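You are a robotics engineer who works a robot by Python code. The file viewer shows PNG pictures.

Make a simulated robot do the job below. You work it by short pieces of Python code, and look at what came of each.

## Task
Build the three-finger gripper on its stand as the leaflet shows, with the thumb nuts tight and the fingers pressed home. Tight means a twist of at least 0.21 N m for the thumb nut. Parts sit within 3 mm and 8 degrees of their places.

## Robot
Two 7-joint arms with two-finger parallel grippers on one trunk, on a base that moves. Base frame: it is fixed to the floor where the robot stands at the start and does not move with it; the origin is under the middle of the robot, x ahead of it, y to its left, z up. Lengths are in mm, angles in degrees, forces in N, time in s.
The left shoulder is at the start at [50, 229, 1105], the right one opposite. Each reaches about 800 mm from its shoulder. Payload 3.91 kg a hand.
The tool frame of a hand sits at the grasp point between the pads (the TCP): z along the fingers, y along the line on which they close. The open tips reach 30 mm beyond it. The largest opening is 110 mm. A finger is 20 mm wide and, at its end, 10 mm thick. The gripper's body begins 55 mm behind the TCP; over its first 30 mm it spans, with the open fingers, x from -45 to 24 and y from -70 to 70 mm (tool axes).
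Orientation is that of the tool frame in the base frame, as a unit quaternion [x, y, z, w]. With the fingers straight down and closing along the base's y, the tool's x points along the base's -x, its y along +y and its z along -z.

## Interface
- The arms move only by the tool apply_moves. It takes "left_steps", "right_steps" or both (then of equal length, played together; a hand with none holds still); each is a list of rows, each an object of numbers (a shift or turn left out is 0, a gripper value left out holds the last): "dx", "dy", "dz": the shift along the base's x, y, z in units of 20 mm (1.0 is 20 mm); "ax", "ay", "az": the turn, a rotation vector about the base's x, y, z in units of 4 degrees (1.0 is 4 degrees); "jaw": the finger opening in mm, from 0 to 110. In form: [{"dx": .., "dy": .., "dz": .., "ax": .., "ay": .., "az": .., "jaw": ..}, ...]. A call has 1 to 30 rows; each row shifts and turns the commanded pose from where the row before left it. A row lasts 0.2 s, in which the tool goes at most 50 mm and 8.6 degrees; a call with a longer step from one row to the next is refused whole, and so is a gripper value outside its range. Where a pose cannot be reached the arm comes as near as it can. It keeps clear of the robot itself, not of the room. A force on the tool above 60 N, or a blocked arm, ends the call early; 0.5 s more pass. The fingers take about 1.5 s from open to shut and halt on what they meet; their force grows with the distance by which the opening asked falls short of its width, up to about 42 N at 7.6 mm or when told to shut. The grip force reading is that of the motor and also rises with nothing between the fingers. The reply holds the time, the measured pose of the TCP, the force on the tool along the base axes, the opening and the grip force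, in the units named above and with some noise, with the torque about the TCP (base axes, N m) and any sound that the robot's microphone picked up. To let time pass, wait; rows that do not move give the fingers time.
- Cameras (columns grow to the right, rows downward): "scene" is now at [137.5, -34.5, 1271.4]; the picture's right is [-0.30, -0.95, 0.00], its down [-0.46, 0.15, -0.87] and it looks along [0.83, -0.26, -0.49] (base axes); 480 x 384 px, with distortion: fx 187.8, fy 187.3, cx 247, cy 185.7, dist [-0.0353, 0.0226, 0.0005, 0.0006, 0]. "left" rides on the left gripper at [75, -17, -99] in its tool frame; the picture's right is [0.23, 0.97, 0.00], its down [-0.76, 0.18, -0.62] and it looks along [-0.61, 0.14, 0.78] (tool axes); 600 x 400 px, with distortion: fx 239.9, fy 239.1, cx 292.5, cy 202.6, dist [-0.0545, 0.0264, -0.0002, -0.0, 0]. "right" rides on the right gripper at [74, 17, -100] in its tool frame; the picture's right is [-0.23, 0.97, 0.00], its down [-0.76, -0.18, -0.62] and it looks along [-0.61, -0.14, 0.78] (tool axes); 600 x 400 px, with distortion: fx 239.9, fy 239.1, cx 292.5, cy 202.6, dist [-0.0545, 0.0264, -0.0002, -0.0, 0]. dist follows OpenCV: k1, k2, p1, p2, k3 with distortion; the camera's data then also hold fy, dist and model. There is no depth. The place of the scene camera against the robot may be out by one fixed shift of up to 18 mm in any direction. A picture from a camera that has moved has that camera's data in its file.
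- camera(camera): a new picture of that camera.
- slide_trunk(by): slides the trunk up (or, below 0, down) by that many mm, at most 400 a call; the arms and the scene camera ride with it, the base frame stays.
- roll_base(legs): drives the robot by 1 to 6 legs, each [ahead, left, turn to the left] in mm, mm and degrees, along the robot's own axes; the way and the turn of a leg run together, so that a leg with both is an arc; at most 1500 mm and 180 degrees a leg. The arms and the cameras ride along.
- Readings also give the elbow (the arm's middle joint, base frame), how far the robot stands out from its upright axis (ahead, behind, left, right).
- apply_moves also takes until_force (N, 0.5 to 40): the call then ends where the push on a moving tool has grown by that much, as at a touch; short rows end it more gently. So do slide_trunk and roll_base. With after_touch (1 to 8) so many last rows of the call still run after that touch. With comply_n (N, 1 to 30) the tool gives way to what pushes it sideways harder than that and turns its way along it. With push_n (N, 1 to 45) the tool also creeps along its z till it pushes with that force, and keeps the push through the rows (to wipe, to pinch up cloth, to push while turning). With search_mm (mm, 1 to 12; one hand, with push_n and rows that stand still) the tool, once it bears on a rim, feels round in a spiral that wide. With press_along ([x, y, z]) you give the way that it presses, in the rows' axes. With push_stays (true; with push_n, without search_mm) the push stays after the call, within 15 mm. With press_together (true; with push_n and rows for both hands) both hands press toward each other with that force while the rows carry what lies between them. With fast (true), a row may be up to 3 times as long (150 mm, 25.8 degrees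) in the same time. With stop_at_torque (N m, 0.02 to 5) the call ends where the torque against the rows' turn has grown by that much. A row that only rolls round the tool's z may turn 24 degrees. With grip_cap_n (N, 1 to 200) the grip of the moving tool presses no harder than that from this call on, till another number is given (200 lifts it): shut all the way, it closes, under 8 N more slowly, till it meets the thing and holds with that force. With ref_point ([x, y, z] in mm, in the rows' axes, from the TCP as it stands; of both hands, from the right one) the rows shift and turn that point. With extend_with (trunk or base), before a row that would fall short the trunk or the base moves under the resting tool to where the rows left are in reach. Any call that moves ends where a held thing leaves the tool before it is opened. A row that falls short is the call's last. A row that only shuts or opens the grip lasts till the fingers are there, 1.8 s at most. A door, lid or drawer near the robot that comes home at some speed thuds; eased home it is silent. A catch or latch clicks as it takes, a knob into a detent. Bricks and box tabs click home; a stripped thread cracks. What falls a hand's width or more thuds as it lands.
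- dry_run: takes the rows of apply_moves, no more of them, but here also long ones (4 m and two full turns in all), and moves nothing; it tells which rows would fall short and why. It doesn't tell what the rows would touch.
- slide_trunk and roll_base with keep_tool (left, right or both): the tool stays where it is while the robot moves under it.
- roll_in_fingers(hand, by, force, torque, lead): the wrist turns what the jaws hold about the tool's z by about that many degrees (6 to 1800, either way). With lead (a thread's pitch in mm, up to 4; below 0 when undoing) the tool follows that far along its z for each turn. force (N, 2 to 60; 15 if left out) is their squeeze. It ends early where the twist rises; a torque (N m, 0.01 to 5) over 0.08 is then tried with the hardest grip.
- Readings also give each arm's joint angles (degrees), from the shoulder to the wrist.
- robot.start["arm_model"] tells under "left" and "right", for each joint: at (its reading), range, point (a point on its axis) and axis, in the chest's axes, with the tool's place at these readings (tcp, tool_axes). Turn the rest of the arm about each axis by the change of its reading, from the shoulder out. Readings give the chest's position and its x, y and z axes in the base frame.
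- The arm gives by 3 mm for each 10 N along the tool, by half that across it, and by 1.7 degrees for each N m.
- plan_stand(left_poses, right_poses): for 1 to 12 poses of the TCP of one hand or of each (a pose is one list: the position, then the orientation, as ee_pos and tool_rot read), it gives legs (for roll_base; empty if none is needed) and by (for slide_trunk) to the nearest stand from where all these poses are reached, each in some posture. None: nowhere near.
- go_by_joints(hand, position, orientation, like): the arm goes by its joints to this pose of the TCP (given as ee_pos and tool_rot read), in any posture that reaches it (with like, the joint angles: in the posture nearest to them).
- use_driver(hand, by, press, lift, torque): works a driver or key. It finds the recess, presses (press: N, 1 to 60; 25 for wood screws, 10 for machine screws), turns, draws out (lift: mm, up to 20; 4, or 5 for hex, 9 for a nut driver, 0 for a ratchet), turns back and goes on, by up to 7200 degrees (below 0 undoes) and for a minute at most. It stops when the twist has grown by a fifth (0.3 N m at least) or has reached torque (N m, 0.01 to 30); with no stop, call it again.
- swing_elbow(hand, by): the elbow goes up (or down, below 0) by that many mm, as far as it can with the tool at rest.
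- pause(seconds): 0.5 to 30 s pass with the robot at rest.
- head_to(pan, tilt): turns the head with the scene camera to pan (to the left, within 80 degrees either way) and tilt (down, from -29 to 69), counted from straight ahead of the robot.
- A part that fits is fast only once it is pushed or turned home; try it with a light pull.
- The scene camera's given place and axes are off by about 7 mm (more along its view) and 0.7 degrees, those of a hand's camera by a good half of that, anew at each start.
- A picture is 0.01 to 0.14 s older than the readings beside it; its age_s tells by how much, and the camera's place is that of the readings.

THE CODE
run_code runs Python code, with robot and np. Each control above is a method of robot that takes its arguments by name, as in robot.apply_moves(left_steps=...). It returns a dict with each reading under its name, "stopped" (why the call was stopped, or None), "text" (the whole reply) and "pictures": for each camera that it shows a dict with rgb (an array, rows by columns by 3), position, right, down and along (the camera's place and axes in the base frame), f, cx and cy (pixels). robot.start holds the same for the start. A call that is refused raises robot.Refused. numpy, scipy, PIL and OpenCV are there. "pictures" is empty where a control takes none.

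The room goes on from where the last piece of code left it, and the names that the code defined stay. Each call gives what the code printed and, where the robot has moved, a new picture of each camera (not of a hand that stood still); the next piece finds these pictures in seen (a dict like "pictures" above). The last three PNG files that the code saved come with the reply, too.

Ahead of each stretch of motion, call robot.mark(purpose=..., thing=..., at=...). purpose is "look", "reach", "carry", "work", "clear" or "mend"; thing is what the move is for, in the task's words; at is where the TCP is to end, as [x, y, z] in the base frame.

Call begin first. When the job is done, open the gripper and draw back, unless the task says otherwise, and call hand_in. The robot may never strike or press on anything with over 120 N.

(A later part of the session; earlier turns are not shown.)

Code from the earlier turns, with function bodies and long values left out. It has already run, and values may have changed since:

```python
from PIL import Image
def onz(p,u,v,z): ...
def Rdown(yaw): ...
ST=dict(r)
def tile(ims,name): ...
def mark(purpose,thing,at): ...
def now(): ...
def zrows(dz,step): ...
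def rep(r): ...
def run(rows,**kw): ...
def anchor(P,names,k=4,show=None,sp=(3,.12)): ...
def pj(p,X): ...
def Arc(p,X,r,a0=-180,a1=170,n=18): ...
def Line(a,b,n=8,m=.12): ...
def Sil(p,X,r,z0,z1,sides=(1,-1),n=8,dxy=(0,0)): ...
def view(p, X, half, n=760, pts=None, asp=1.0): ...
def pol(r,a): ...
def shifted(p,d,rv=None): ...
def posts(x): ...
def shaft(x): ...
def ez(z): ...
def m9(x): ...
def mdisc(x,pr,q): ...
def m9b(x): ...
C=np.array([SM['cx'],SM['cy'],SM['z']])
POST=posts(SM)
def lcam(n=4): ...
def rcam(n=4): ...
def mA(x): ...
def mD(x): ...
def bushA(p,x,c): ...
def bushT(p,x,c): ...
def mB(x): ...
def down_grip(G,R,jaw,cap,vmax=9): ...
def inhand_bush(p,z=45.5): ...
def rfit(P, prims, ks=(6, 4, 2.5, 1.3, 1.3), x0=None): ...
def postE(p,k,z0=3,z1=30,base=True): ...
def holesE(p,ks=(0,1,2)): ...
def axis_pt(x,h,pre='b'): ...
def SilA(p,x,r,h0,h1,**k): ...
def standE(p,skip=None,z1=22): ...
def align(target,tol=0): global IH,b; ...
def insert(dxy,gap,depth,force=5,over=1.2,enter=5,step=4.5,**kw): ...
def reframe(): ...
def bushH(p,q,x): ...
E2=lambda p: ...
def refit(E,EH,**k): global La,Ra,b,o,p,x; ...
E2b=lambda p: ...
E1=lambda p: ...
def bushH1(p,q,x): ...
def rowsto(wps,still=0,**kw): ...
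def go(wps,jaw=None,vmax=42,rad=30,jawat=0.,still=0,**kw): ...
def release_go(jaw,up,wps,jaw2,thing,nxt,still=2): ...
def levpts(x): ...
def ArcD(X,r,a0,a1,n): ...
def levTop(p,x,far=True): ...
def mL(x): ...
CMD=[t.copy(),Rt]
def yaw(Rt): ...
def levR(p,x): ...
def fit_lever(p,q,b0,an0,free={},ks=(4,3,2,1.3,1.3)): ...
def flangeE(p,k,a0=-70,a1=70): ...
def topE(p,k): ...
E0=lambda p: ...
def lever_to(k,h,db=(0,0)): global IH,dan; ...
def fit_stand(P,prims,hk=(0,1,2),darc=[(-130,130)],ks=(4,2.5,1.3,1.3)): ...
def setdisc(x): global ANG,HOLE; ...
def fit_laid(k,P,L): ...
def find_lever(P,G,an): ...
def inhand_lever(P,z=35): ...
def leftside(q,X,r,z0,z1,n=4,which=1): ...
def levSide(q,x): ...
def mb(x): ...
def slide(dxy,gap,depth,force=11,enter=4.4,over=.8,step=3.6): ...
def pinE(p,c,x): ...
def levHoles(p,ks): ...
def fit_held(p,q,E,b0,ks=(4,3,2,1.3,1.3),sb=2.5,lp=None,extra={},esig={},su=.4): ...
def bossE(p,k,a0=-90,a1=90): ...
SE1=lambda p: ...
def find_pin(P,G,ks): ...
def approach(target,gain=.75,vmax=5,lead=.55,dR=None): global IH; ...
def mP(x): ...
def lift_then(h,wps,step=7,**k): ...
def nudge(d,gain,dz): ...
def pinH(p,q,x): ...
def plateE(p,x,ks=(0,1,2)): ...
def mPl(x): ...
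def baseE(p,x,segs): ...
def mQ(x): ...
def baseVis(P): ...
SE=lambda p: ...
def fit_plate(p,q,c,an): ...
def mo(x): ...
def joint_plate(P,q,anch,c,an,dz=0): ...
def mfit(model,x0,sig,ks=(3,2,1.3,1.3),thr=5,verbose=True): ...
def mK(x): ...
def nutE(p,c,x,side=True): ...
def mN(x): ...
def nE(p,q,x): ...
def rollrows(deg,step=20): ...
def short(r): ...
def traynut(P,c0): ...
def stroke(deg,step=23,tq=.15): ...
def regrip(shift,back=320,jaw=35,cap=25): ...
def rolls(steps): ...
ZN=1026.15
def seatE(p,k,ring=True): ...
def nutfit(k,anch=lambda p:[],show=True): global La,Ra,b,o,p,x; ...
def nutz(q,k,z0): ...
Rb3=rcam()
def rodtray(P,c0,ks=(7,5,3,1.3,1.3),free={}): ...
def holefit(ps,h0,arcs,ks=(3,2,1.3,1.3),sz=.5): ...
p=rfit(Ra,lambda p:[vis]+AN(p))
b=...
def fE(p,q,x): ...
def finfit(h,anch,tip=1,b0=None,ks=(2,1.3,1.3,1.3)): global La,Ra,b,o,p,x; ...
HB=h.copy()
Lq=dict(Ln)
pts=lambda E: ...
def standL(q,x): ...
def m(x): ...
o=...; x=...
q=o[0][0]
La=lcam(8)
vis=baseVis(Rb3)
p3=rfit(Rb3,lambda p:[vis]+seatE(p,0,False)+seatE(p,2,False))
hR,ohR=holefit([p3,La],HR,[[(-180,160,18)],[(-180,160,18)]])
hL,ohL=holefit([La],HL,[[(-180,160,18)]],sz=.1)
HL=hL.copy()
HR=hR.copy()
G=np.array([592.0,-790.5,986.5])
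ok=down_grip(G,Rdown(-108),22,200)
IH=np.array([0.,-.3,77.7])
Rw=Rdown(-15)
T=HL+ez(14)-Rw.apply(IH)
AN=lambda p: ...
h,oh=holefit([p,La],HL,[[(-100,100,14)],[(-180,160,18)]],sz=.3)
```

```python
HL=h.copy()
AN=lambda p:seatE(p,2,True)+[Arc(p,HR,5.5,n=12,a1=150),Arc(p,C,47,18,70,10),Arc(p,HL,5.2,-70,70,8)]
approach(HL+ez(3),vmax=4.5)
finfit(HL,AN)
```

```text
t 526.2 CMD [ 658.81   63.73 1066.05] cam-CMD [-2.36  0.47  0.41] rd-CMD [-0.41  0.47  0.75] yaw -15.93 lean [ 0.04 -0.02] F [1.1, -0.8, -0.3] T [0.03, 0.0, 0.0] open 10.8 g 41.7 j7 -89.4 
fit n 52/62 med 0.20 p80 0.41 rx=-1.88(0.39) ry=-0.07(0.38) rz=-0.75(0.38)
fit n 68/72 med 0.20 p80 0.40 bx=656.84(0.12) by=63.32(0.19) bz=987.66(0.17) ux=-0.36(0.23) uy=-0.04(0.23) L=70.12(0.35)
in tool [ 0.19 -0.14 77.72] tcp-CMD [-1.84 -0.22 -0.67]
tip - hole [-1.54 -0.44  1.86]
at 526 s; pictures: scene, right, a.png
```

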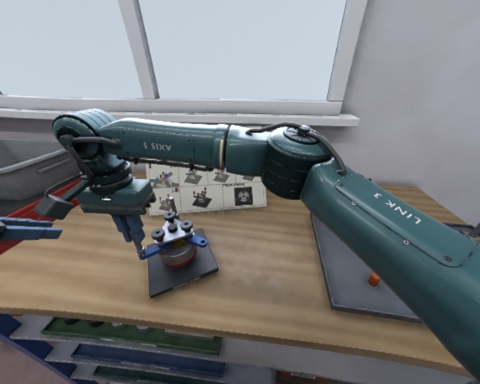

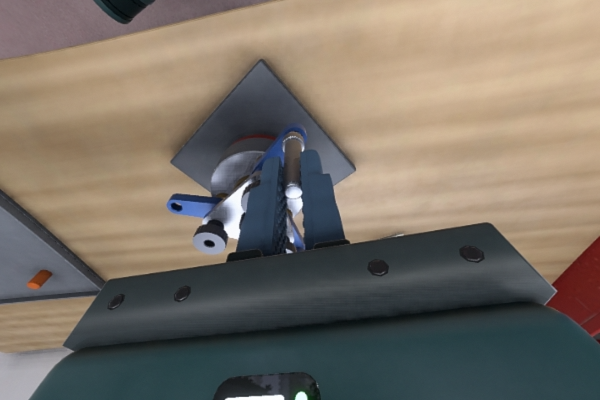

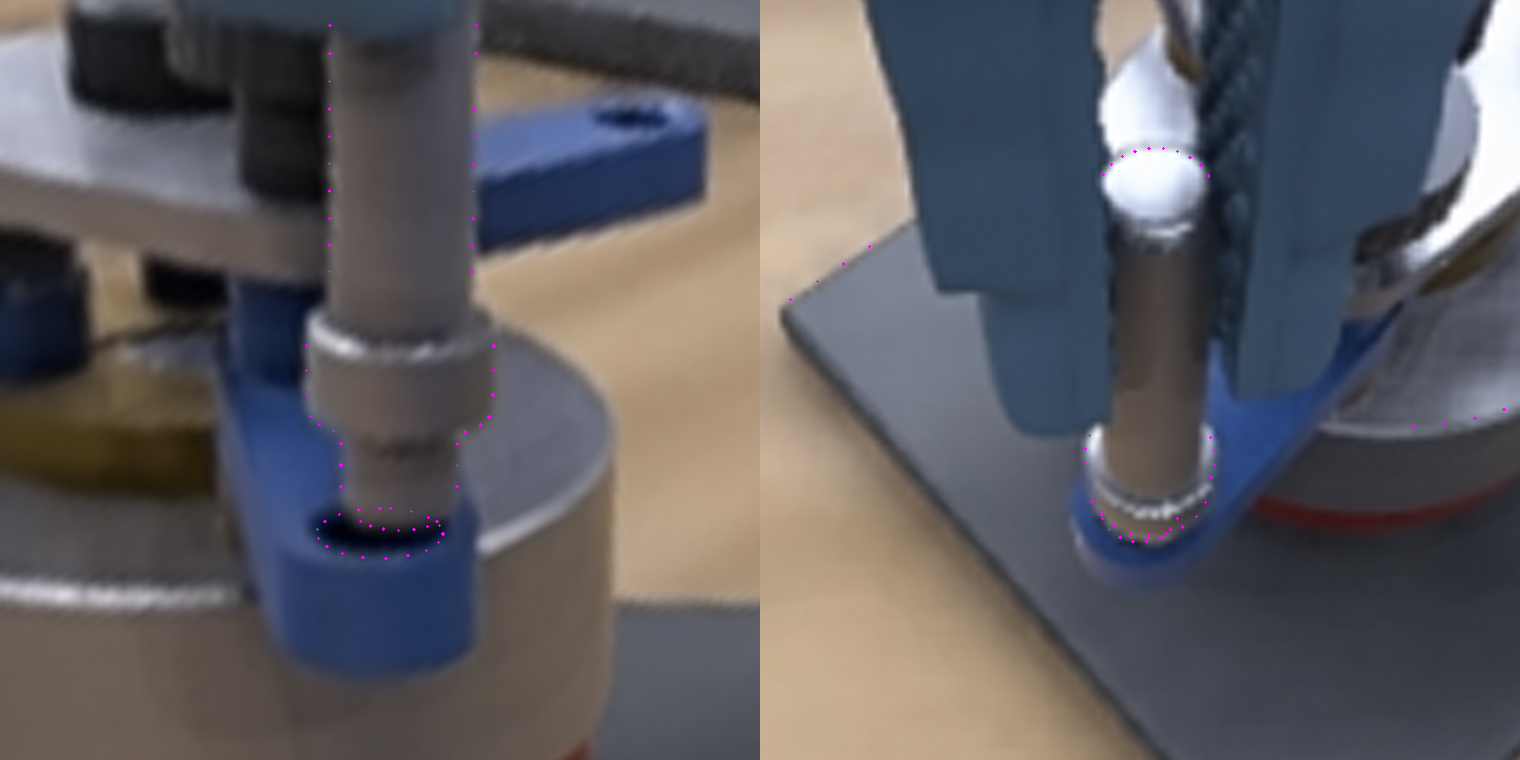

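```python
mark('work','finger',CMD[0]-ez(11))
rows=[dict(dx=.8/20,dy=.25/20,dz=-.8/20)]+zrows(-15.2,1.2)
r=run(rows,until_force=11,comply_n=2);print(r['stopped'])
zc=CMD[0][2];CMD[0][2]=now()[0][2]-.3
finfit(HL,lambda p:AN(p)[:-1],tip=0,ks=(3,2,1.3,1.3))
```

```text
t 529.7 CMD [ 659.61   63.98 1050.05] cam-CMD [-0.64 -0.41  5.16] rd-CMD [-0.41  1.32  5.35] yaw -15.91 lean [-0.02 -0.05] F [1.7, -0.1, 0.1] T [-0.01, 0.02, 0.01] open 10.8 g 42.3 j7 -89.5 ['heard: snap', "stopped in row 14 (right hand): the force on the tool changed by as much as was asked; the commanded pose now lies on the row's line, as far along as the tool got"]
stopped in row 14 (right hand): the force on the tool changed by as much as was asked; the commanded pose now lies on the row's line, as far along as the tool got
fit n 49/54 med 0.12 p80 0.41 rx=-0.25(0.50) ry=-1.00(0.62) rz=-1.21(0.45)
fit n 55/59 med 0.27 p80 0.49 bx=659.02(0.15) by=62.77(0.19) bz=976.19(0.31) ux=-0.21(0.28) uy=0.01(0.24) L=70.19(0.39)
in tool [ 0.42 -0.17 77.58] tcp-CMD [-0.2  -1.09 -1.14]
tip - hole [ 0.63 -0.99 -9.61]
at 530 s; pictures: scene, right, a.png
```

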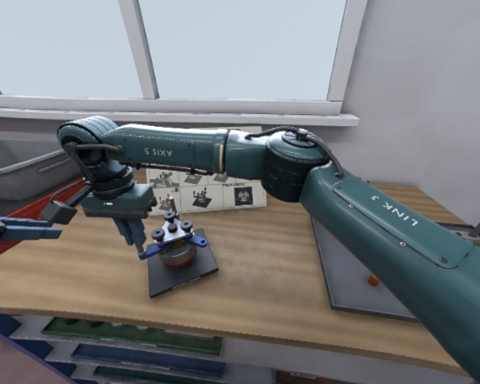

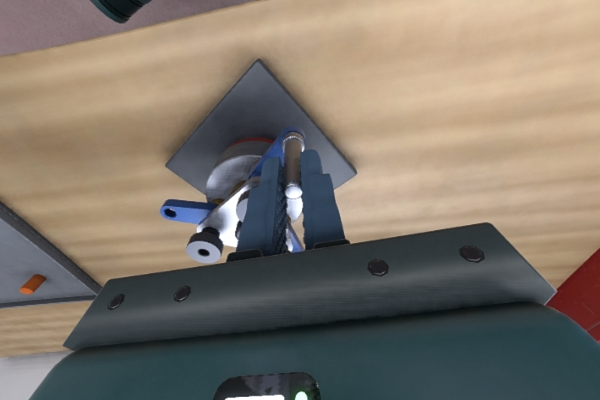

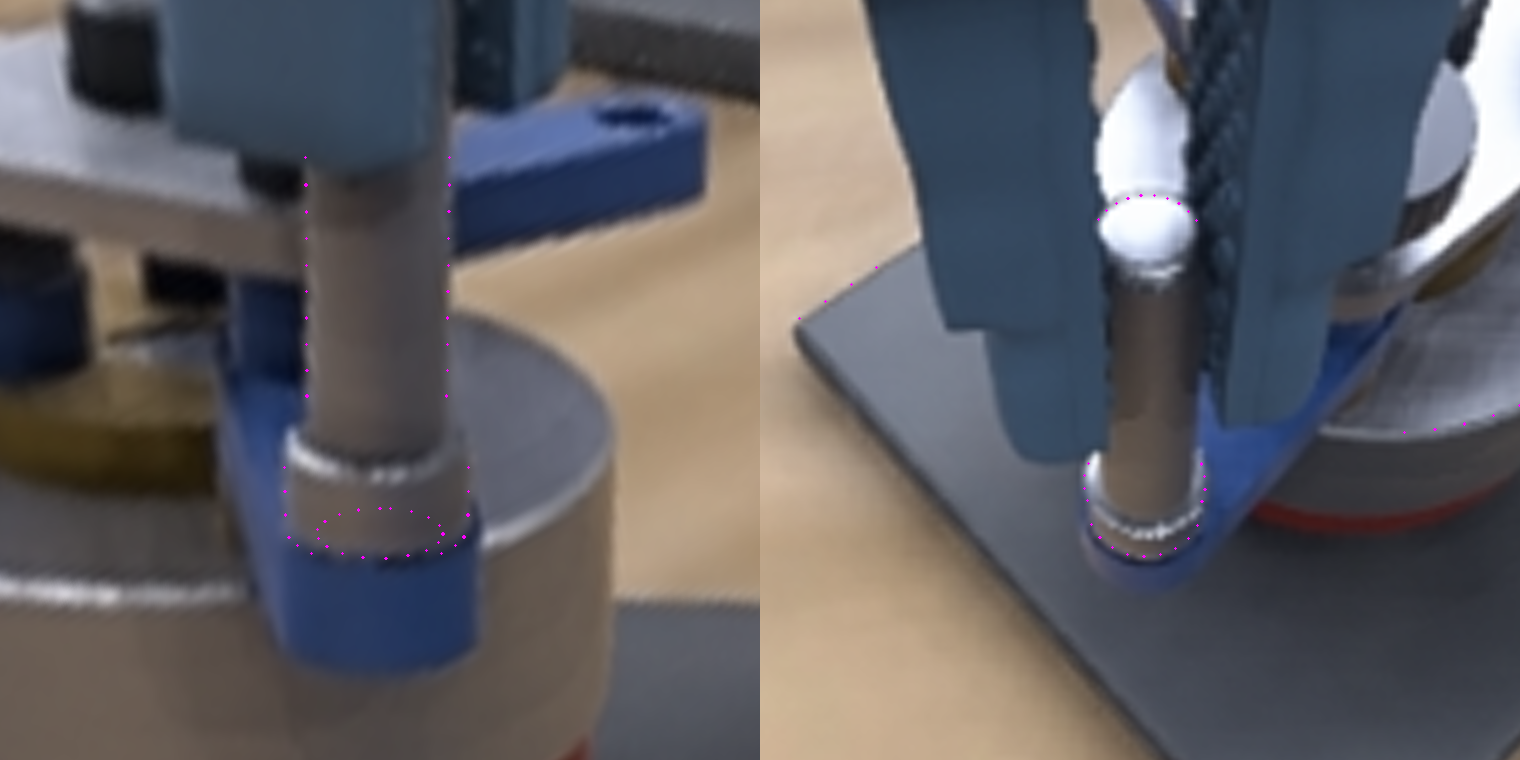

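```python
r=run(zrows(2.,1.),until_force=12)
if r['right_contact_force'][2]<-2:
    H=np.array([576.5,-833.,1021.])
    wps=[(np.array([632,-30,1102.]),Rdown(-22)),(np.array([595,-600,1070.]),Rdown(-85)),(H+[0,10,22],Rdown(-106)),(H,Rdown(-108))]
    pics=release_go(24,40,wps,24,'finger','finger')
    Ra=rcam(8);print(ST['right_joint angles'])
    x1,o1=rodtray(Ra,H,ks=(5,3,2,1.3,1.3))
    tile([view(pics[1],HL+ez(30),50,600),view(pics[0],HL+ez(30),70,600),view(Ra,np.r_[H[:2],950],40,600,pts=o1[0][1])],'a.png')
```

```text
t 530.4 CMD [ 659.61   63.98 1056.91] cam-CMD [-0.5  -0.41 -1.6 ] rd-CMD [-0.31  1.32 -1.41] yaw -15.92 lean [-0.11 -0.05] F [0.0, -1.1, -3.0] T [0.0, 0.02, 0.03] open 10.8 g 42.1 j7 -89.5 
t 531.6 CMD [ 659.61   63.98 1096.91] cam-CMD [-2.12 -1.31  0.88] rd-CMD [-1.71  0.22  0.69] yaw -15.85 lean [-0.15 -0.1 ] F [0.5, -0.4, 0.5] T [0.02, -0.03, -0.02] open 24.5 g 0.0 j7 -90.7 
t 537.9 CMD [ 576.5 -833.  1021. ] cam-CMD [-0.19  0.18 -0.75] rd-CMD [0.6 3.6 0.4] yaw -108.72 lean [-0.08  0.01] F [0.04, 0.09, 0.07] T [0.01, 0.01, 0.02] open 24.5 g 0.0 j7 -128.1 
[98.9, 63.9, -83.9, 5.1, -103.8, 95.1, -128.1]
fit n 35/36 med 0.19 p80 0.38 bx=574.22(0.23) by=-835.44(0.36) rr=5.98(0.11) rk=7.70(0.28) zc=921.48(1.40) zt=978.61(0.66)
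at 538 s; pictures: scene, right, a.png
```

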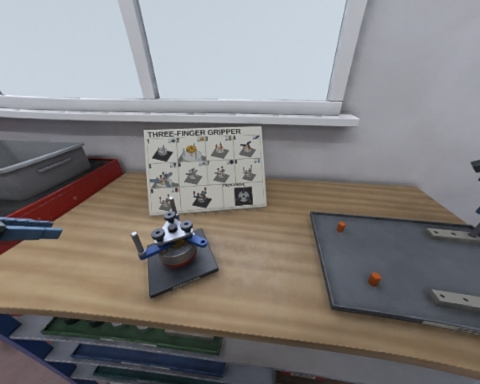

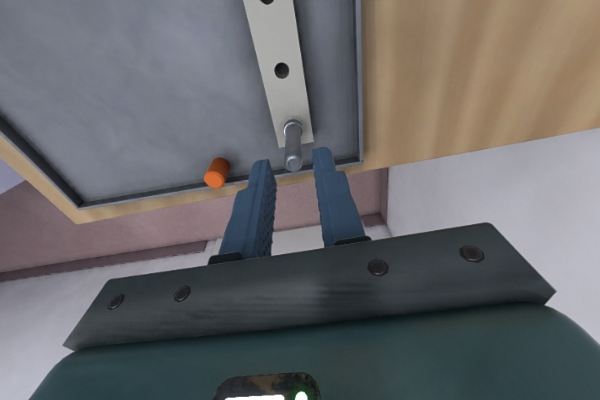

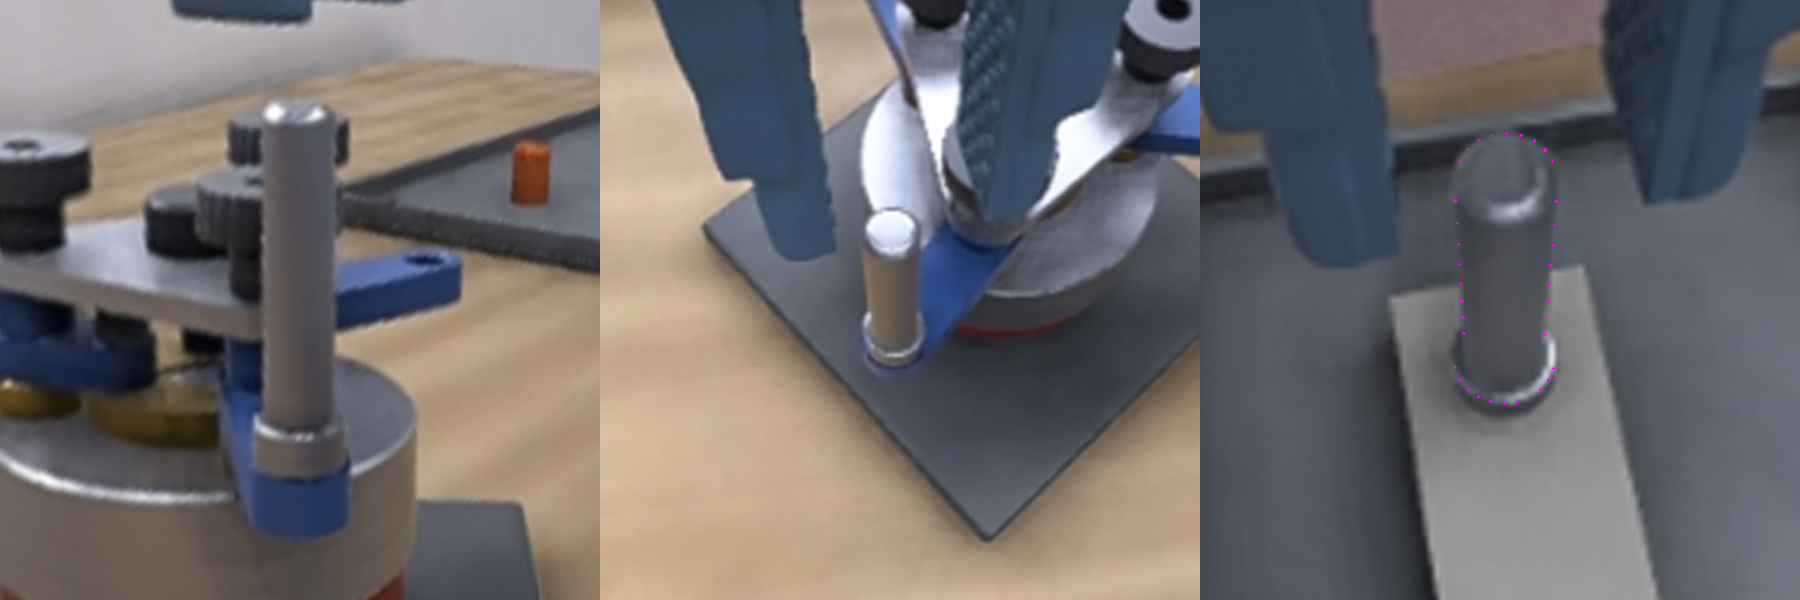

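```python
G=np.array([574.6,-835.2,986.5])
print(robot.dry_run(right_steps=rowsto([(G,Rdown(-108))],jaw=22,vmax=9))['text'])
print(ST['chest position'],ST['right_elbow'])
cB=onz(Ra,214,180,930);print(cB)
def captray(P,c0,ks=(5,3,2,1.3,1.3),extra={}):
    def m(x):
        c=np.array([x['bx'],x['by'],0.]);return [(P,[Sil(P,c,x['ro'],x['zb']+4,x['zt']-4,n=6),Arc(P,c+ez(x['zt']-.5),x['ro']-.6,115,245,11),Arc(P,c+ez(x['zb']),x['ro'],-60,60,9)])]
    x,o=mfit(m,dict(bx=c0[0],by=c0[1],ro=9.5,zb=903,zt=930),dict(dict(bx=4,by=4,ro=2,zb=.7,zt=2.5),**extra),ks=ks);return x,o
xc,oc=captray(Ra,cB)
tile([view(Ra,np.r_[cB[:2],915],45,700,pts=oc[0][1])],'a.png')
```

```text
every row is in reach
[207.5, -79.3, 1163.6] [430.0, -568.2, 1191.7]
[ 488.87 -834.64  930.  ]
fit n 32/32 med 0.10 p80 0.27 bx=488.96(0.46) by=-834.34(0.28) ro=9.36(0.16) zb=902.95(0.68) zt=930.68(0.82)
at 538 s; pictures: scene, a.png
```

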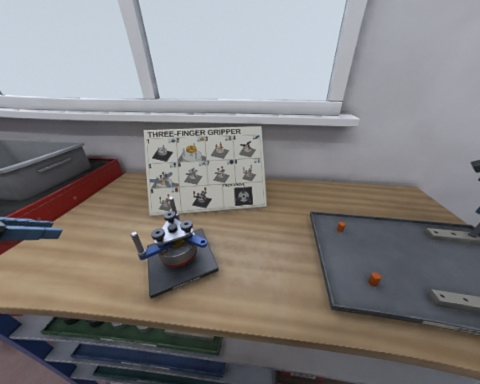

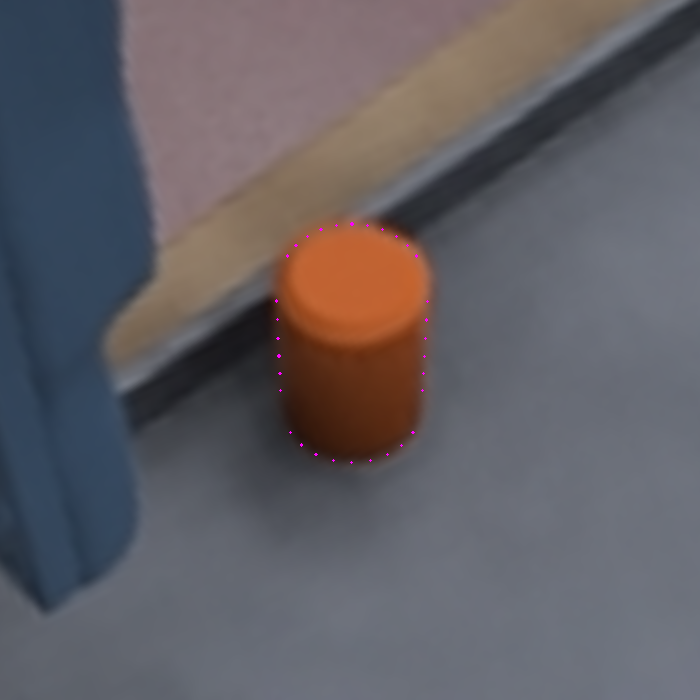

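```python
mark('reach','finger',G)
ok=down_grip(G,Rdown(-108),23,200);print(ST['right_joint angles'])
Ra=rcam(8);x1,o1=rodtray(Ra,G,ks=(4,3,2,1.3,1.3));print(Ra['Rt'].inv().apply(np.array([x1['bx'],x1['by'],x1['zt']])-CMD[0]))
tile([view(Ra,np.r_[G[:2],950],35,700,pts=o1[0][1]),Image.fromarray(Ra['rgb'])],'a.png')
```

```text
t 539.9 CMD [ 574.6 -835.2  986.5] cam-CMD [ 1.12  1.2  -0.02] rd-CMD [ 0.1  2.9 -0.2] yaw -108.67 lean [ 0.07 -0.02] F [0.2, -0.1, -0.4] T [0.0, -0.02, 0.02] open 22.5 g 0.1 j7 -124.1 
t 540.4 CMD [ 574.6 -835.2  986.5] cam-CMD [ 1.24  1.11 -0.04] rd-CMD [ 0.2  2.9 -0.2] yaw -108.67 lean [ 0.08 -0.02] F [0.0, -0.04, 0.39] T [0.01, -0.02, 0.0] open 10.7 g 41.9 j7 -124.1 
[90.4, 68.5, -81.3, 13.2, -98.9, 92.2, -124.1]
fit n 32/36 med 0.21 p80 0.49 bx=572.94(0.28) by=-835.81(0.43) rr=5.45(0.12) rk=7.47(0.34) zc=921.07(1.40) zt=978.58(0.66)
[-1.1  -1.39  7.92]
at 540 s; pictures: scene, right, a.png
```

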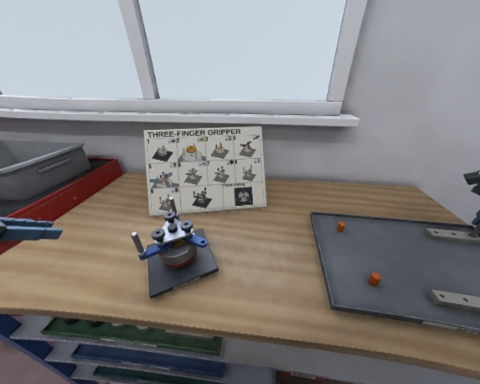

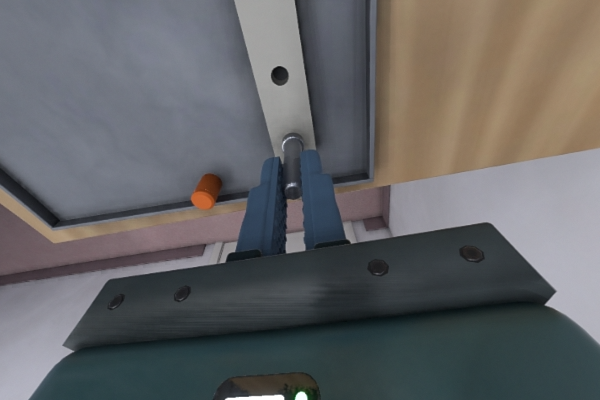

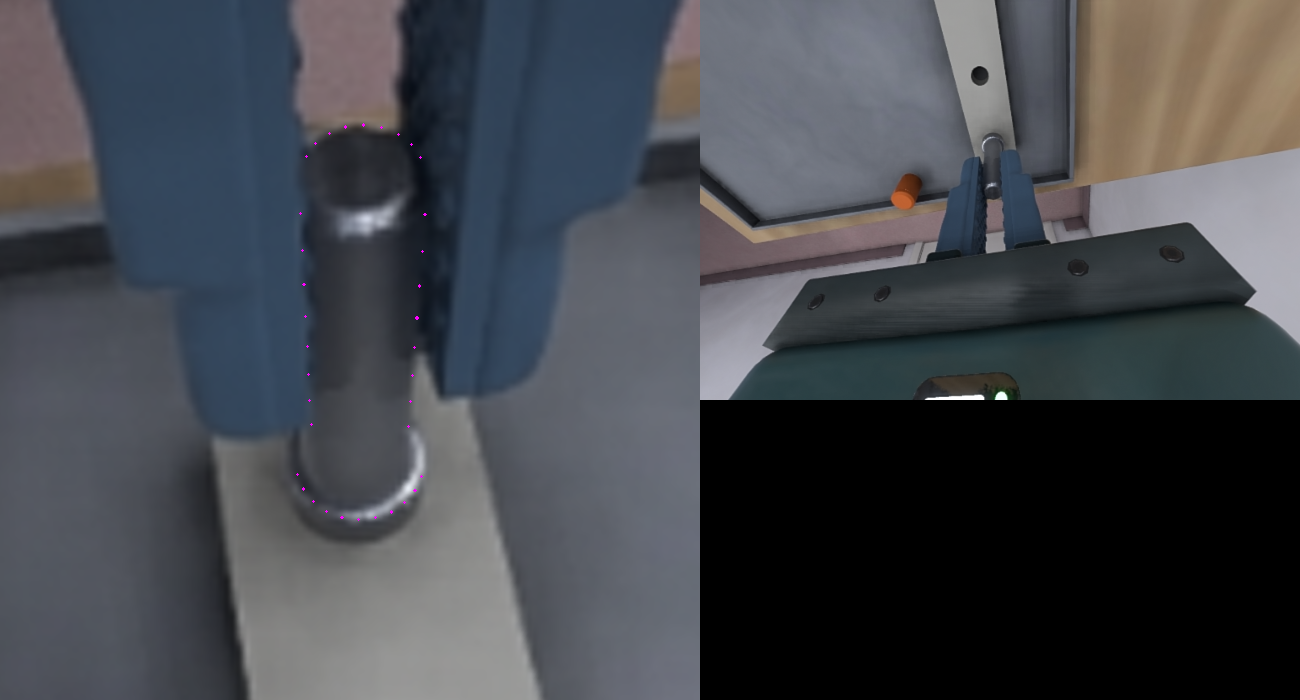

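```python
IH=np.array([0.2,-.2,77.7]);Rw=Rdown(-15);T=HR+ez(14)-Rw.apply(IH)
mark('carry','finger',T-ez(23))
lift_then(20,[(CMD[0]+[0,45,62],Rdown(-102)),(np.array([650,-170,1105.]),Rdown(-26)),(T+ez(20),Rdown(-16)),(T,Rw)],step=5,rad=40,still=2)
AN=lambda p:seatE(p,1,False)+[Arc(p,C,47,-60,10,10)]
finfit(HR,AN,ks=(4,3,2,1.3,1.3))
h,oh=holefit([p,La],HR,[[(-100,100,14)],[(-180,160,18)]],sz=.3);print(b-h)
tile([view(La,h+ez(14),32,700,pts=np.r_[o[1][1],oh[1][1]]),view(p,C+[-30,-20,20],100,900,pts=np.r_[o[0][1],p['pts'],oh[0][1]])],'a.png')
```

```text
t 546.1 CMD [ 664.42  -67.83 1077.66] cam-CMD [2.24 0.94 1.68] rd-CMD [1.58 0.83 2.04] yaw -16.02 lean [ 0.25 -0.24] F [-0.1, 0.0, -0.59] T [-0.02, 0.01, -0.04] open 10.6 g 42.1 j7 -89.4 
fit n 37/40 med 0.10 p80 0.24 rx=3.30(0.30) ry=0.70(0.34) rz=1.27(0.39)
fit n 71/72 med 0.25 p80 0.64 bx=666.80(0.13) by=-68.06(0.20) bz=1001.47(0.36) ux=0.17(0.25) uy=0.27(0.23) L=71.20(0.39)
in tool [ 1.13 -0.58 77.58] tcp-CMD [3.32 0.4  1.4 ]
tip - hole [ 2.62 -0.09 15.51]
fit n 30/32 med 0.16 p80 0.37 bx=664.09(0.23) by=-68.89(0.18) bz=986.01(0.17) rh=5.20(0.15)
[ 2.7   0.83 15.47]
at 546 s; pictures: scene, right, a.png
```

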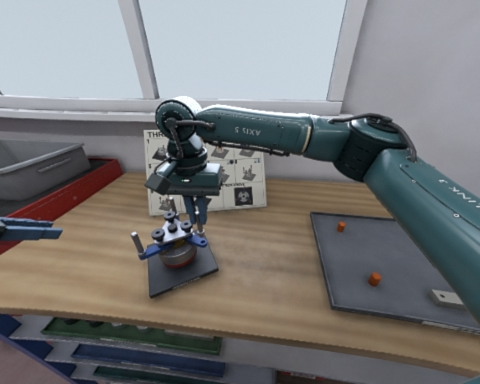

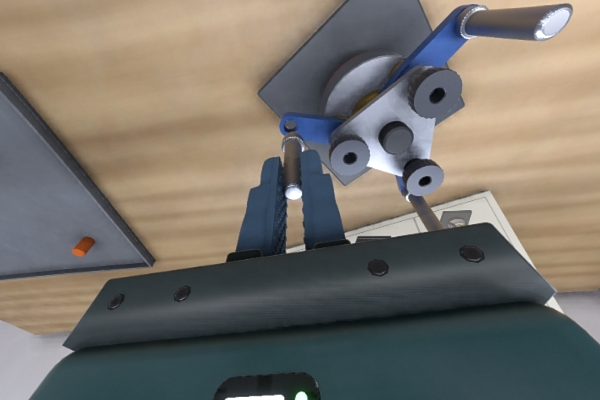

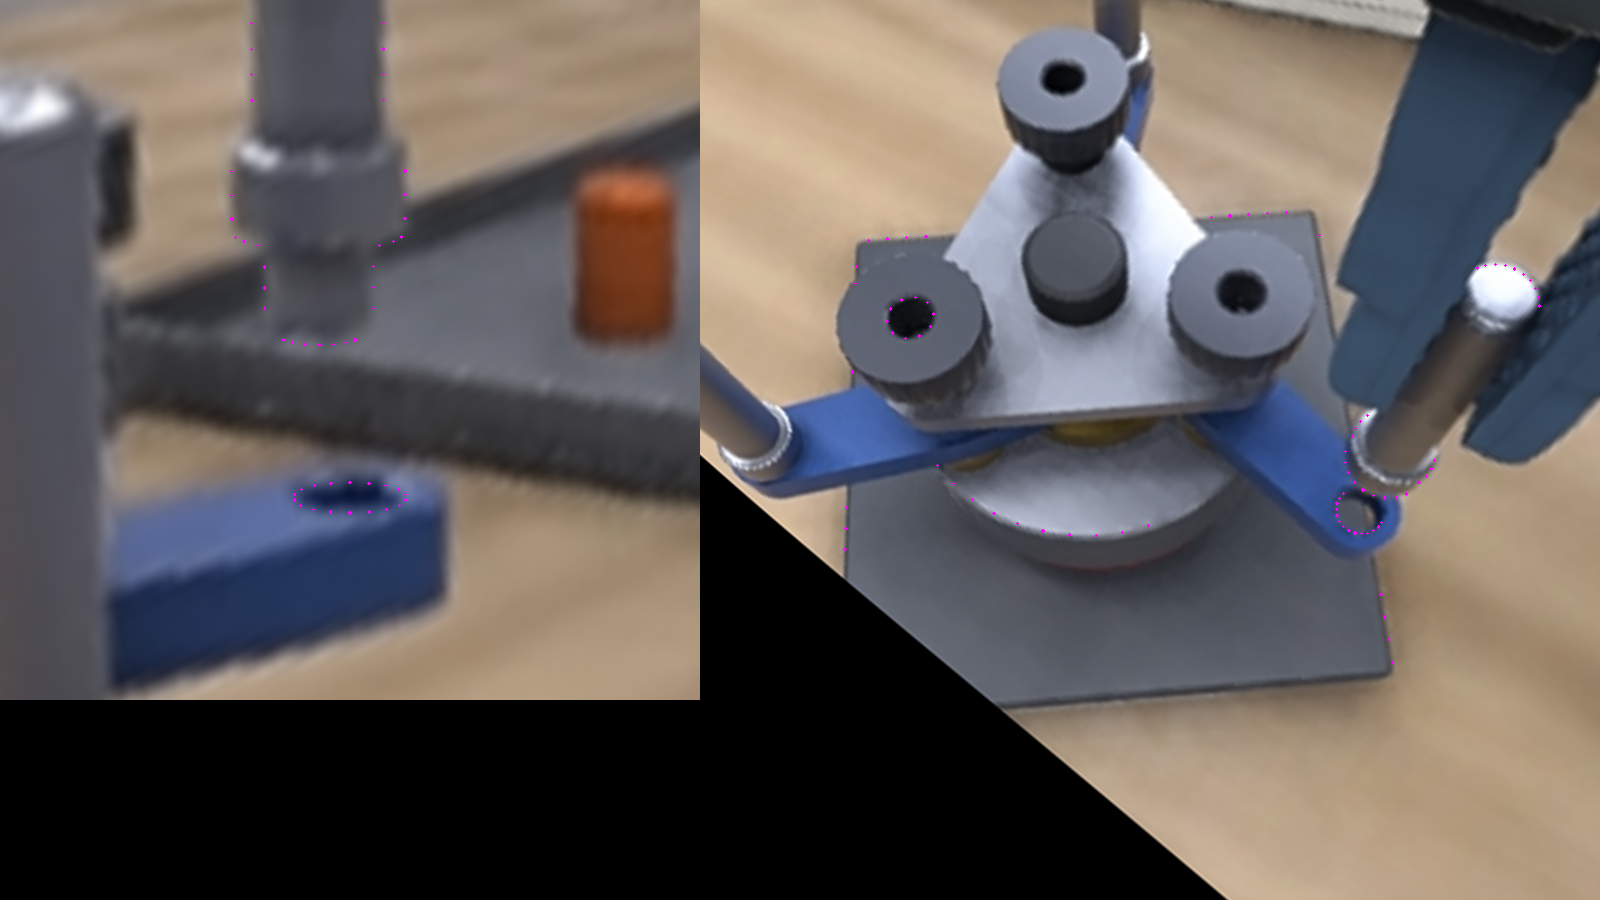

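```python
HR=h.copy()
AN=lambda p:seatE(p,1,False)+seatE(p,2,False)+seatE(p,0,False)+[Arc(p,C,47,-50,10,10)]
approach(HR+ez(3),vmax=4.5)
finfit(HR,AN)
```

```text
t 547.6 CMD [ 665.04  -68.25 1066.59] cam-CMD [-0.35  0.96  0.14] rd-CMD [-0.94  0.35 -0.09] yaw -16.02 lean [ 0.26 -0.19] F [0.4, -0.1, -0.7] T [-0.01, -0.07, 0.01] open 10.6 g 41.2 j7 -88.5 
fit n 48/53 med 0.24 p80 0.53 rx=-0.12(0.31) ry=-0.62(0.33) rz=-0.53(0.29)
fit n 68/72 med 0.19 p80 0.41 bx=663.75(0.14) by=-69.53(0.17) bz=989.15(0.24) ux=0.21(0.24) uy=0.26(0.22) L=70.92(0.35)
in tool [ 1.36 -0.52 76.99] tcp-CMD [-0.11 -0.84 -0.44]
tip - hole [-0.34 -0.64  3.15]
at 548 s; pictures: scene, right, a.png
```

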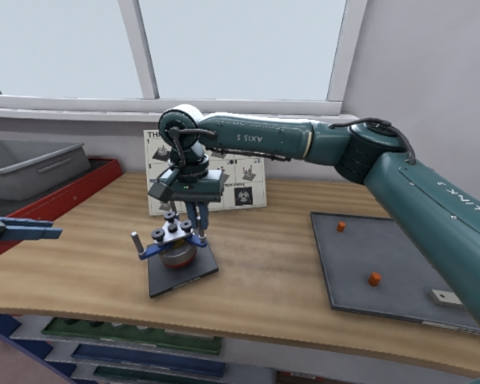

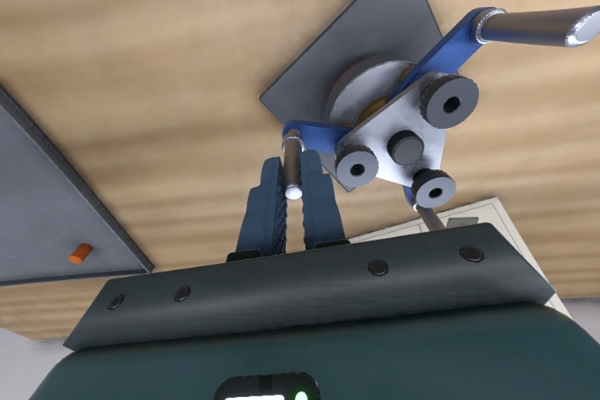

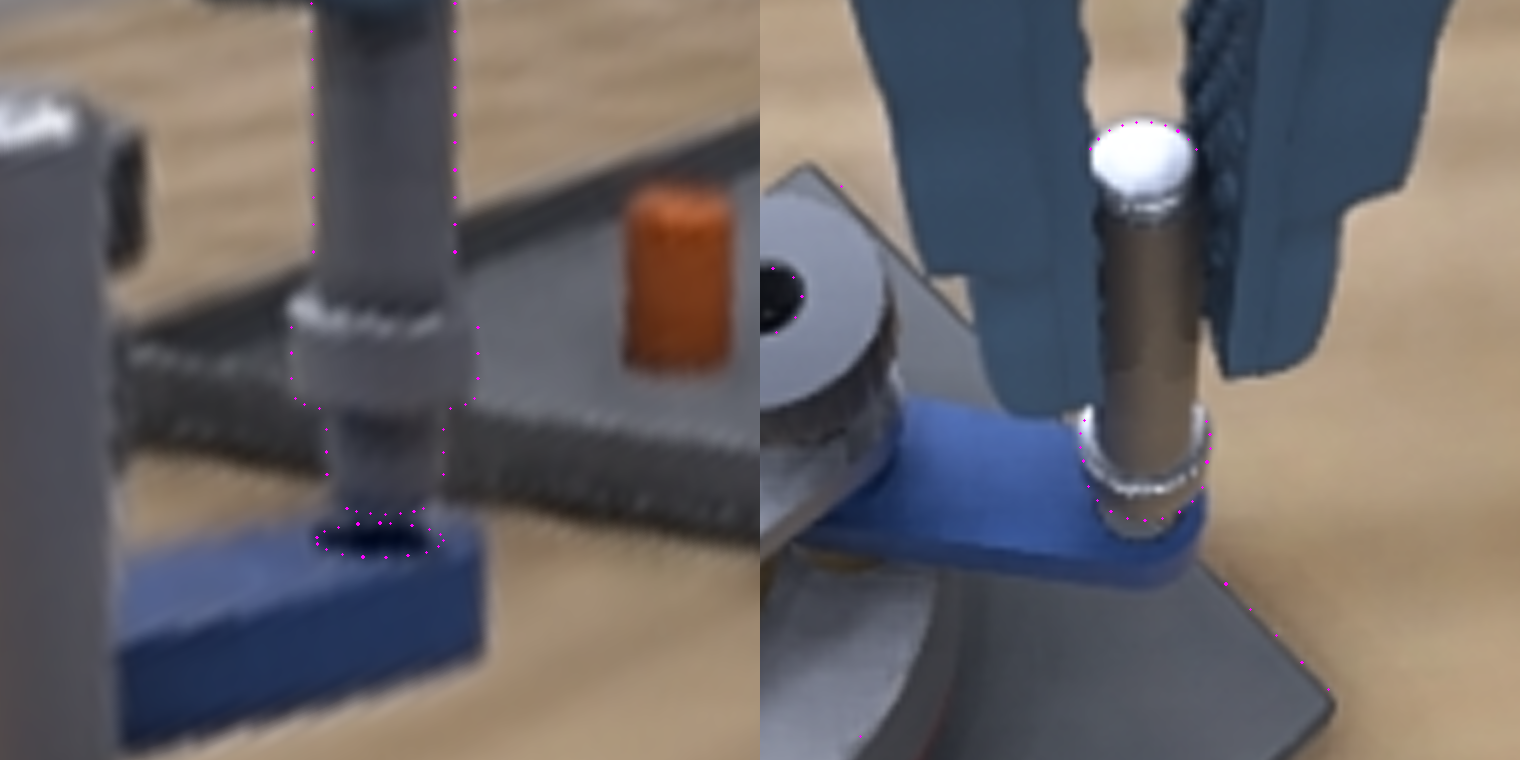

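```python
mark('work','finger',CMD[0]-ez(12.5))
rows=[dict(dx=.6/20,dy=.3/20,dz=-1.8/20)]+zrows(-15.4,1.2)
r=run(rows,until_force=11,comply_n=2);print(r['stopped'])
CMD[0][2]=now()[0][2]-.3
finfit(HR,AN,tip=0,ks=(3,2,1.3,1.3))
```

```text
t 550.7 CMD [ 665.64  -67.95 1049.39] cam-CMD [-1.28 -0.61  6.19] rd-CMD [-1.44 -0.35  5.81] yaw -16.04 lean [0.54 0.24] F [0.0, -2.3, 10.2] T [0.15, -0.08, 0.02] open 10.6 g 42.3 j7 -88.2 ['heard: snap']
None
fit n 43/49 med 0.21 p80 0.44 rx=-0.66(0.30) ry=-0.82(0.30) rz=-1.62(0.27)
fit n 53/59 med 0.20 p80 0.37 bx=664.54(0.15) by=-69.27(0.20) bz=976.05(0.27) ux=0.27(0.27) uy=-0.03(0.23) L=70.60(0.37)
in tool [ 0.85 -0.64 77.69] tcp-CMD [-0.66 -1.05 -1.54]
tip - hole [ 0.45 -0.38 -9.96]
at 551 s; pictures: scene, right, a.png
```

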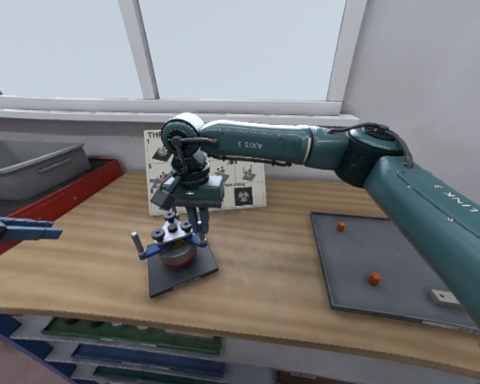

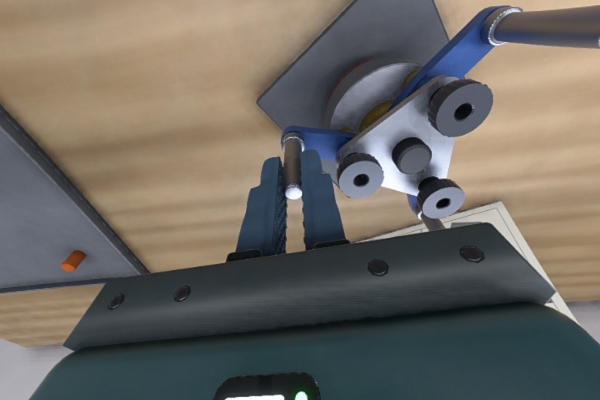

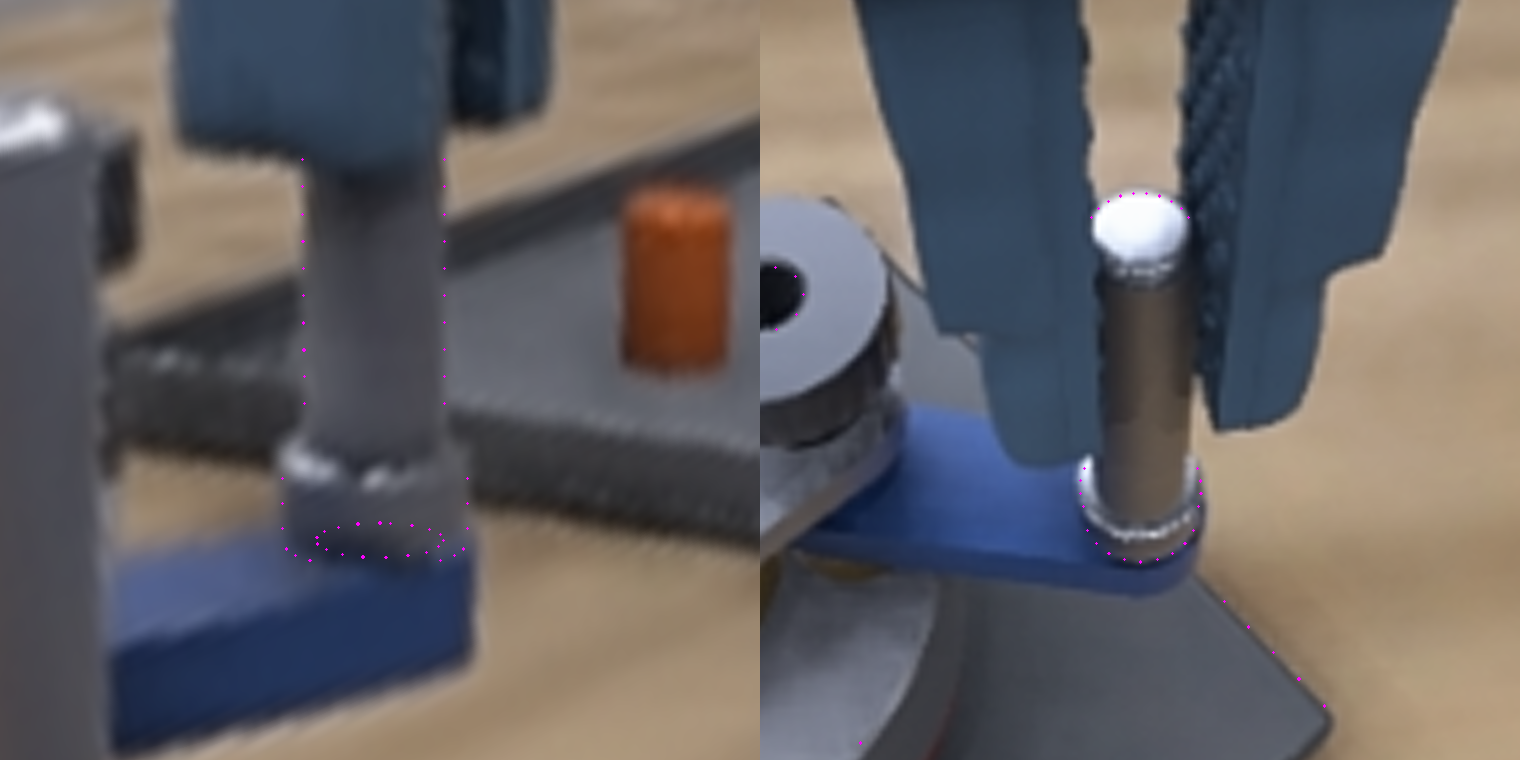

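```python
CMD[0][2]=1049.4
r=run(zrows(6.8,1.7),until_force=18)
if r['right_contact_force'][2]<-1.5:
    H=np.array([694.6,-483.9,978.])
    wps=[(np.array([672,-170,1095.]),Rdown(-21)),(H+[0,10,25],Rdown(-43)),(H,Rdown(-45))]
    pics=release_go(24,40,wps,36,'finger','orange finger tip')
    Ra=rcam(8);print(ST['right_joint angles'])
    xc,oc=captray(Ra,H,ks=(7,5,3,1.3,1.3))
    tile([view(pics[1],HR+ez(30),50,600),view(pics[0],HR+ez(30),70,600),view(Ra,np.r_[H[:2],915],40,600,pts=oc[0][1])],'a.png')
```

```text
t 552.0 CMD [ 665.64  -67.95 1056.2 ] cam-CMD [-0.24  0.66 -1.12] rd-CMD [-0.94 -1.15 -0.7 ] yaw -16.07 lean [ 0.17 -0.27] F [0.3, 1.0, -3.5] T [-0.05, 0.09, 0.03] open 10.6 g 41.9 j7 -88.3 
t 553.3 CMD [ 665.64  -67.95 1096.2 ] cam-CMD [ 1.24  1.82 -0.5 ] rd-CMD [0.76 0.05 1.3 ] yaw -16.01 lean [ 0.02 -0.28] F [0.4, 0.8, -0.1] T [0.03, 0.0, -0.02] open 23.6 g 0.0 j7 -89.8 
t 556.4 CMD [ 694.6 -483.9  978. ] cam-CMD [ 0.06 -1.11  2.  ] rd-CMD [-0.8 -1.2  2.5] yaw -45.94 lean [ 0.18 -0.07] F [0.31, 0.28, 0.01] T [0.03, 0.0, 0.0] open 35.8 g 0.0 j7 -110.9 
[90.3, 69.0, -90.1, 89.6, -90.1, 90.1, -110.9]
fit n 32/32 med 0.09 p80 0.19 bx=695.50(0.21) by=-484.19(0.31) ro=9.23(0.14) zb=902.90(0.68) zt=931.57(0.84)
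at 556 s; pictures: scene, right, a.png
```

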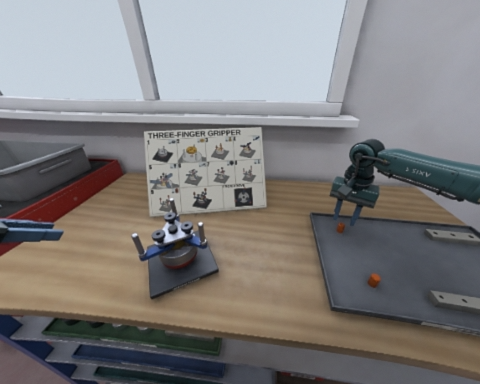

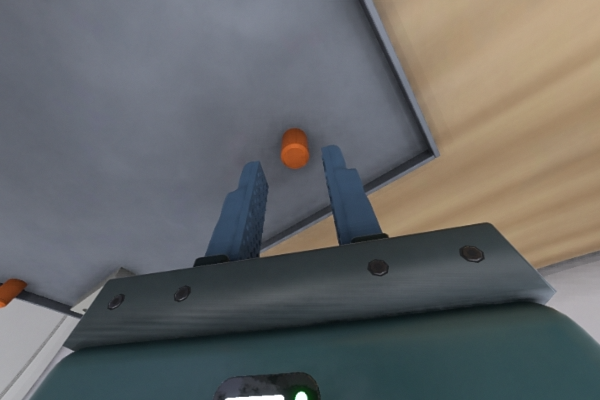

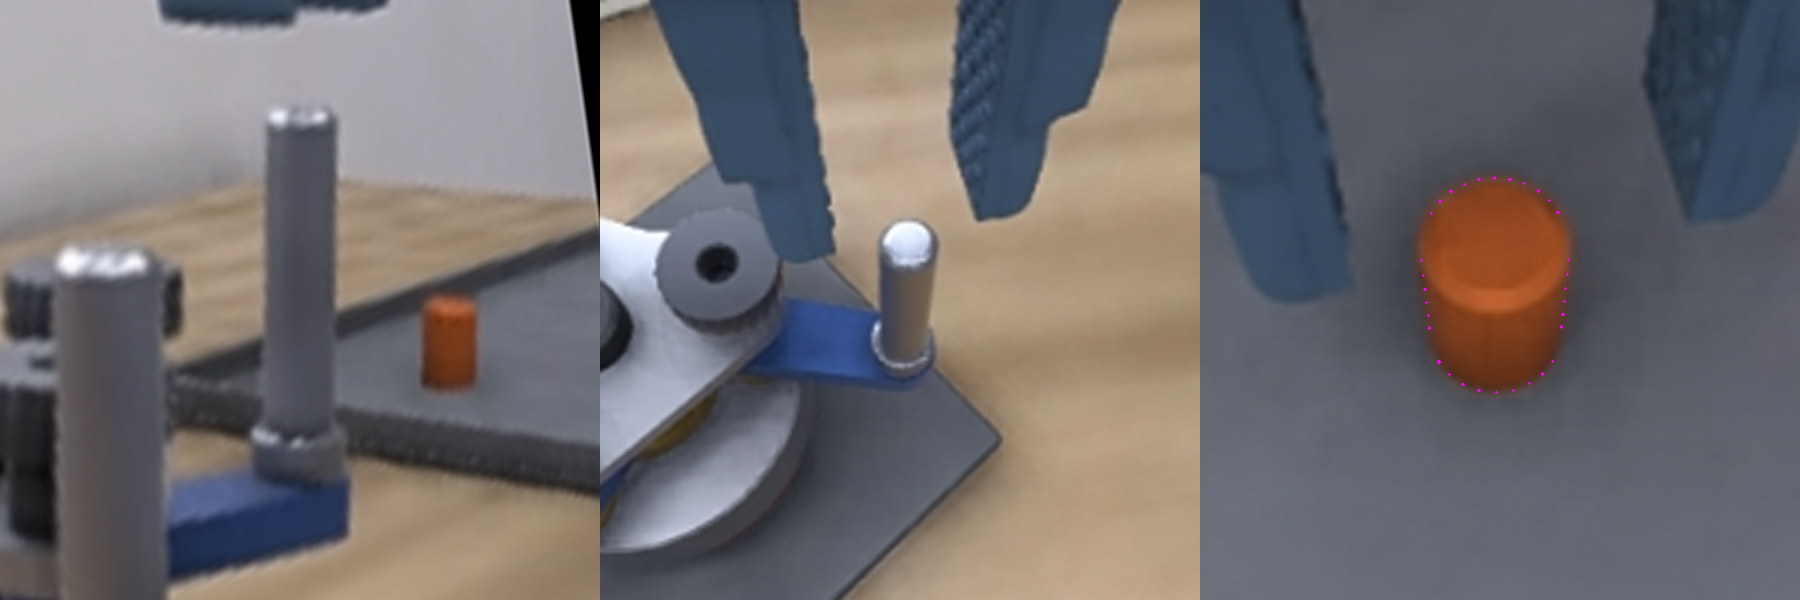

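```python
# rod tops from the left view and the last right picture at the stand
La=lcam(8);vis=baseVis(pics[0]);pr=rfit(pics[0],lambda p:[vis]+AN(p))
def rodfit(ps,h0):
    def m(x):
        out=[]
        for P in ps:
            E=[SilA(P,x,5.92,-42,-5,n=9)]
            E+=[Arc(P,axis_pt(x,-.3),5.2,130,230,6)]
            out.append((P,E))
        return out
    x,o=mfit(m,dict(bx=h0[0],by=h0[1],bz=1047.4,ux=0,uy=0),dict(bx=1,by=1,bz=.7,ux=.4,uy=.4),ks=(2.5,1.3,1.3,1.3));return np.array([x['bx'],x['by'],x['bz']]),o
TB,oB=rodfit([La,pr],HB);TR,oR=rodfit([La,pr],HR);TL,oL=rodfit([La],HL)
tile([view(La,C+[0,10,50],75,900,pts=np.r_[oB[0][1],oR[0][1],oL[0][1]]),view(pr,C+[0,-10,50],100,900,pts=np.r_[oB[1][1],oR[1][1]])],'b.png')
G=np.array([695.2,-484.0,946.5]);mark('reach','orange finger tip',G)
ok=down_grip(G,Rdown(-45),30,30)
Ra=rcam(8);xc,oc=captray(Ra,G,ks=(3,2,1.3,1.3));print(Ra['Rt'].inv().apply(np.array([xc['bx'],xc['by'],xc['zb']])-CMD[0]))
tile([view(Ra,np.r_[G[:2],920],35,600,pts=oc[0][1])],'a.png')
```

```text
fit n 63/65 med 0.19 p80 0.40 rx=2.15(0.29) ry=0.28(0.30) rz=-0.63(0.34)
fit n 43/48 med 0.20 p80 0.38 bx=776.49(0.23) by=3.11(0.16) bz=1048.19(0.23) ux=0.04(0.37) uy=-0.04(0.31)
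fit n 44/48 med 0.22 p80 0.38 bx=663.99(0.16) by=-69.42(0.16) bz=1047.61(0.37) ux=-0.11(0.31) uy=-0.30(0.31)
fit n 23/24 med 0.30 p80 0.50 bx=658.42(0.31) by=64.39(0.91) bz=1045.94(0.31) ux=-0.01(0.31) uy=-0.00(0.39)
t 558.2 CMD [ 695.2 -484.   946.5] cam-CMD [-4.08 -0.08  0.26] rd-CMD [-2.6  1.2  0.5] yaw -45.91 lean [ 0.19 -0.11] F [0.0, 0.2, -0.6] T [-0.03, 0.01, -0.03] open 29.7 g 0.1 j7 -110.7 
t 559.1 CMD [ 695.2 -484.   946.5] cam-CMD [-4.16 -0.    0.19] rd-CMD [-2.6  1.3  0.4] yaw -45.89 lean [ 0.19 -0.14] F [0.05, 0.01, 0.07] T [-0.01, -0.03, -0.01] open 18.0 g 27.5 j7 -110.7 
fit n 29/32 med 0.15 p80 0.48 bx=696.04(0.23) by=-486.07(0.39) ro=8.78(0.15) zb=902.89(0.68) zt=932.22(0.76)
[-1.94 -0.87 43.61]
at 559 s; pictures: scene, right, b.png, a.png
```

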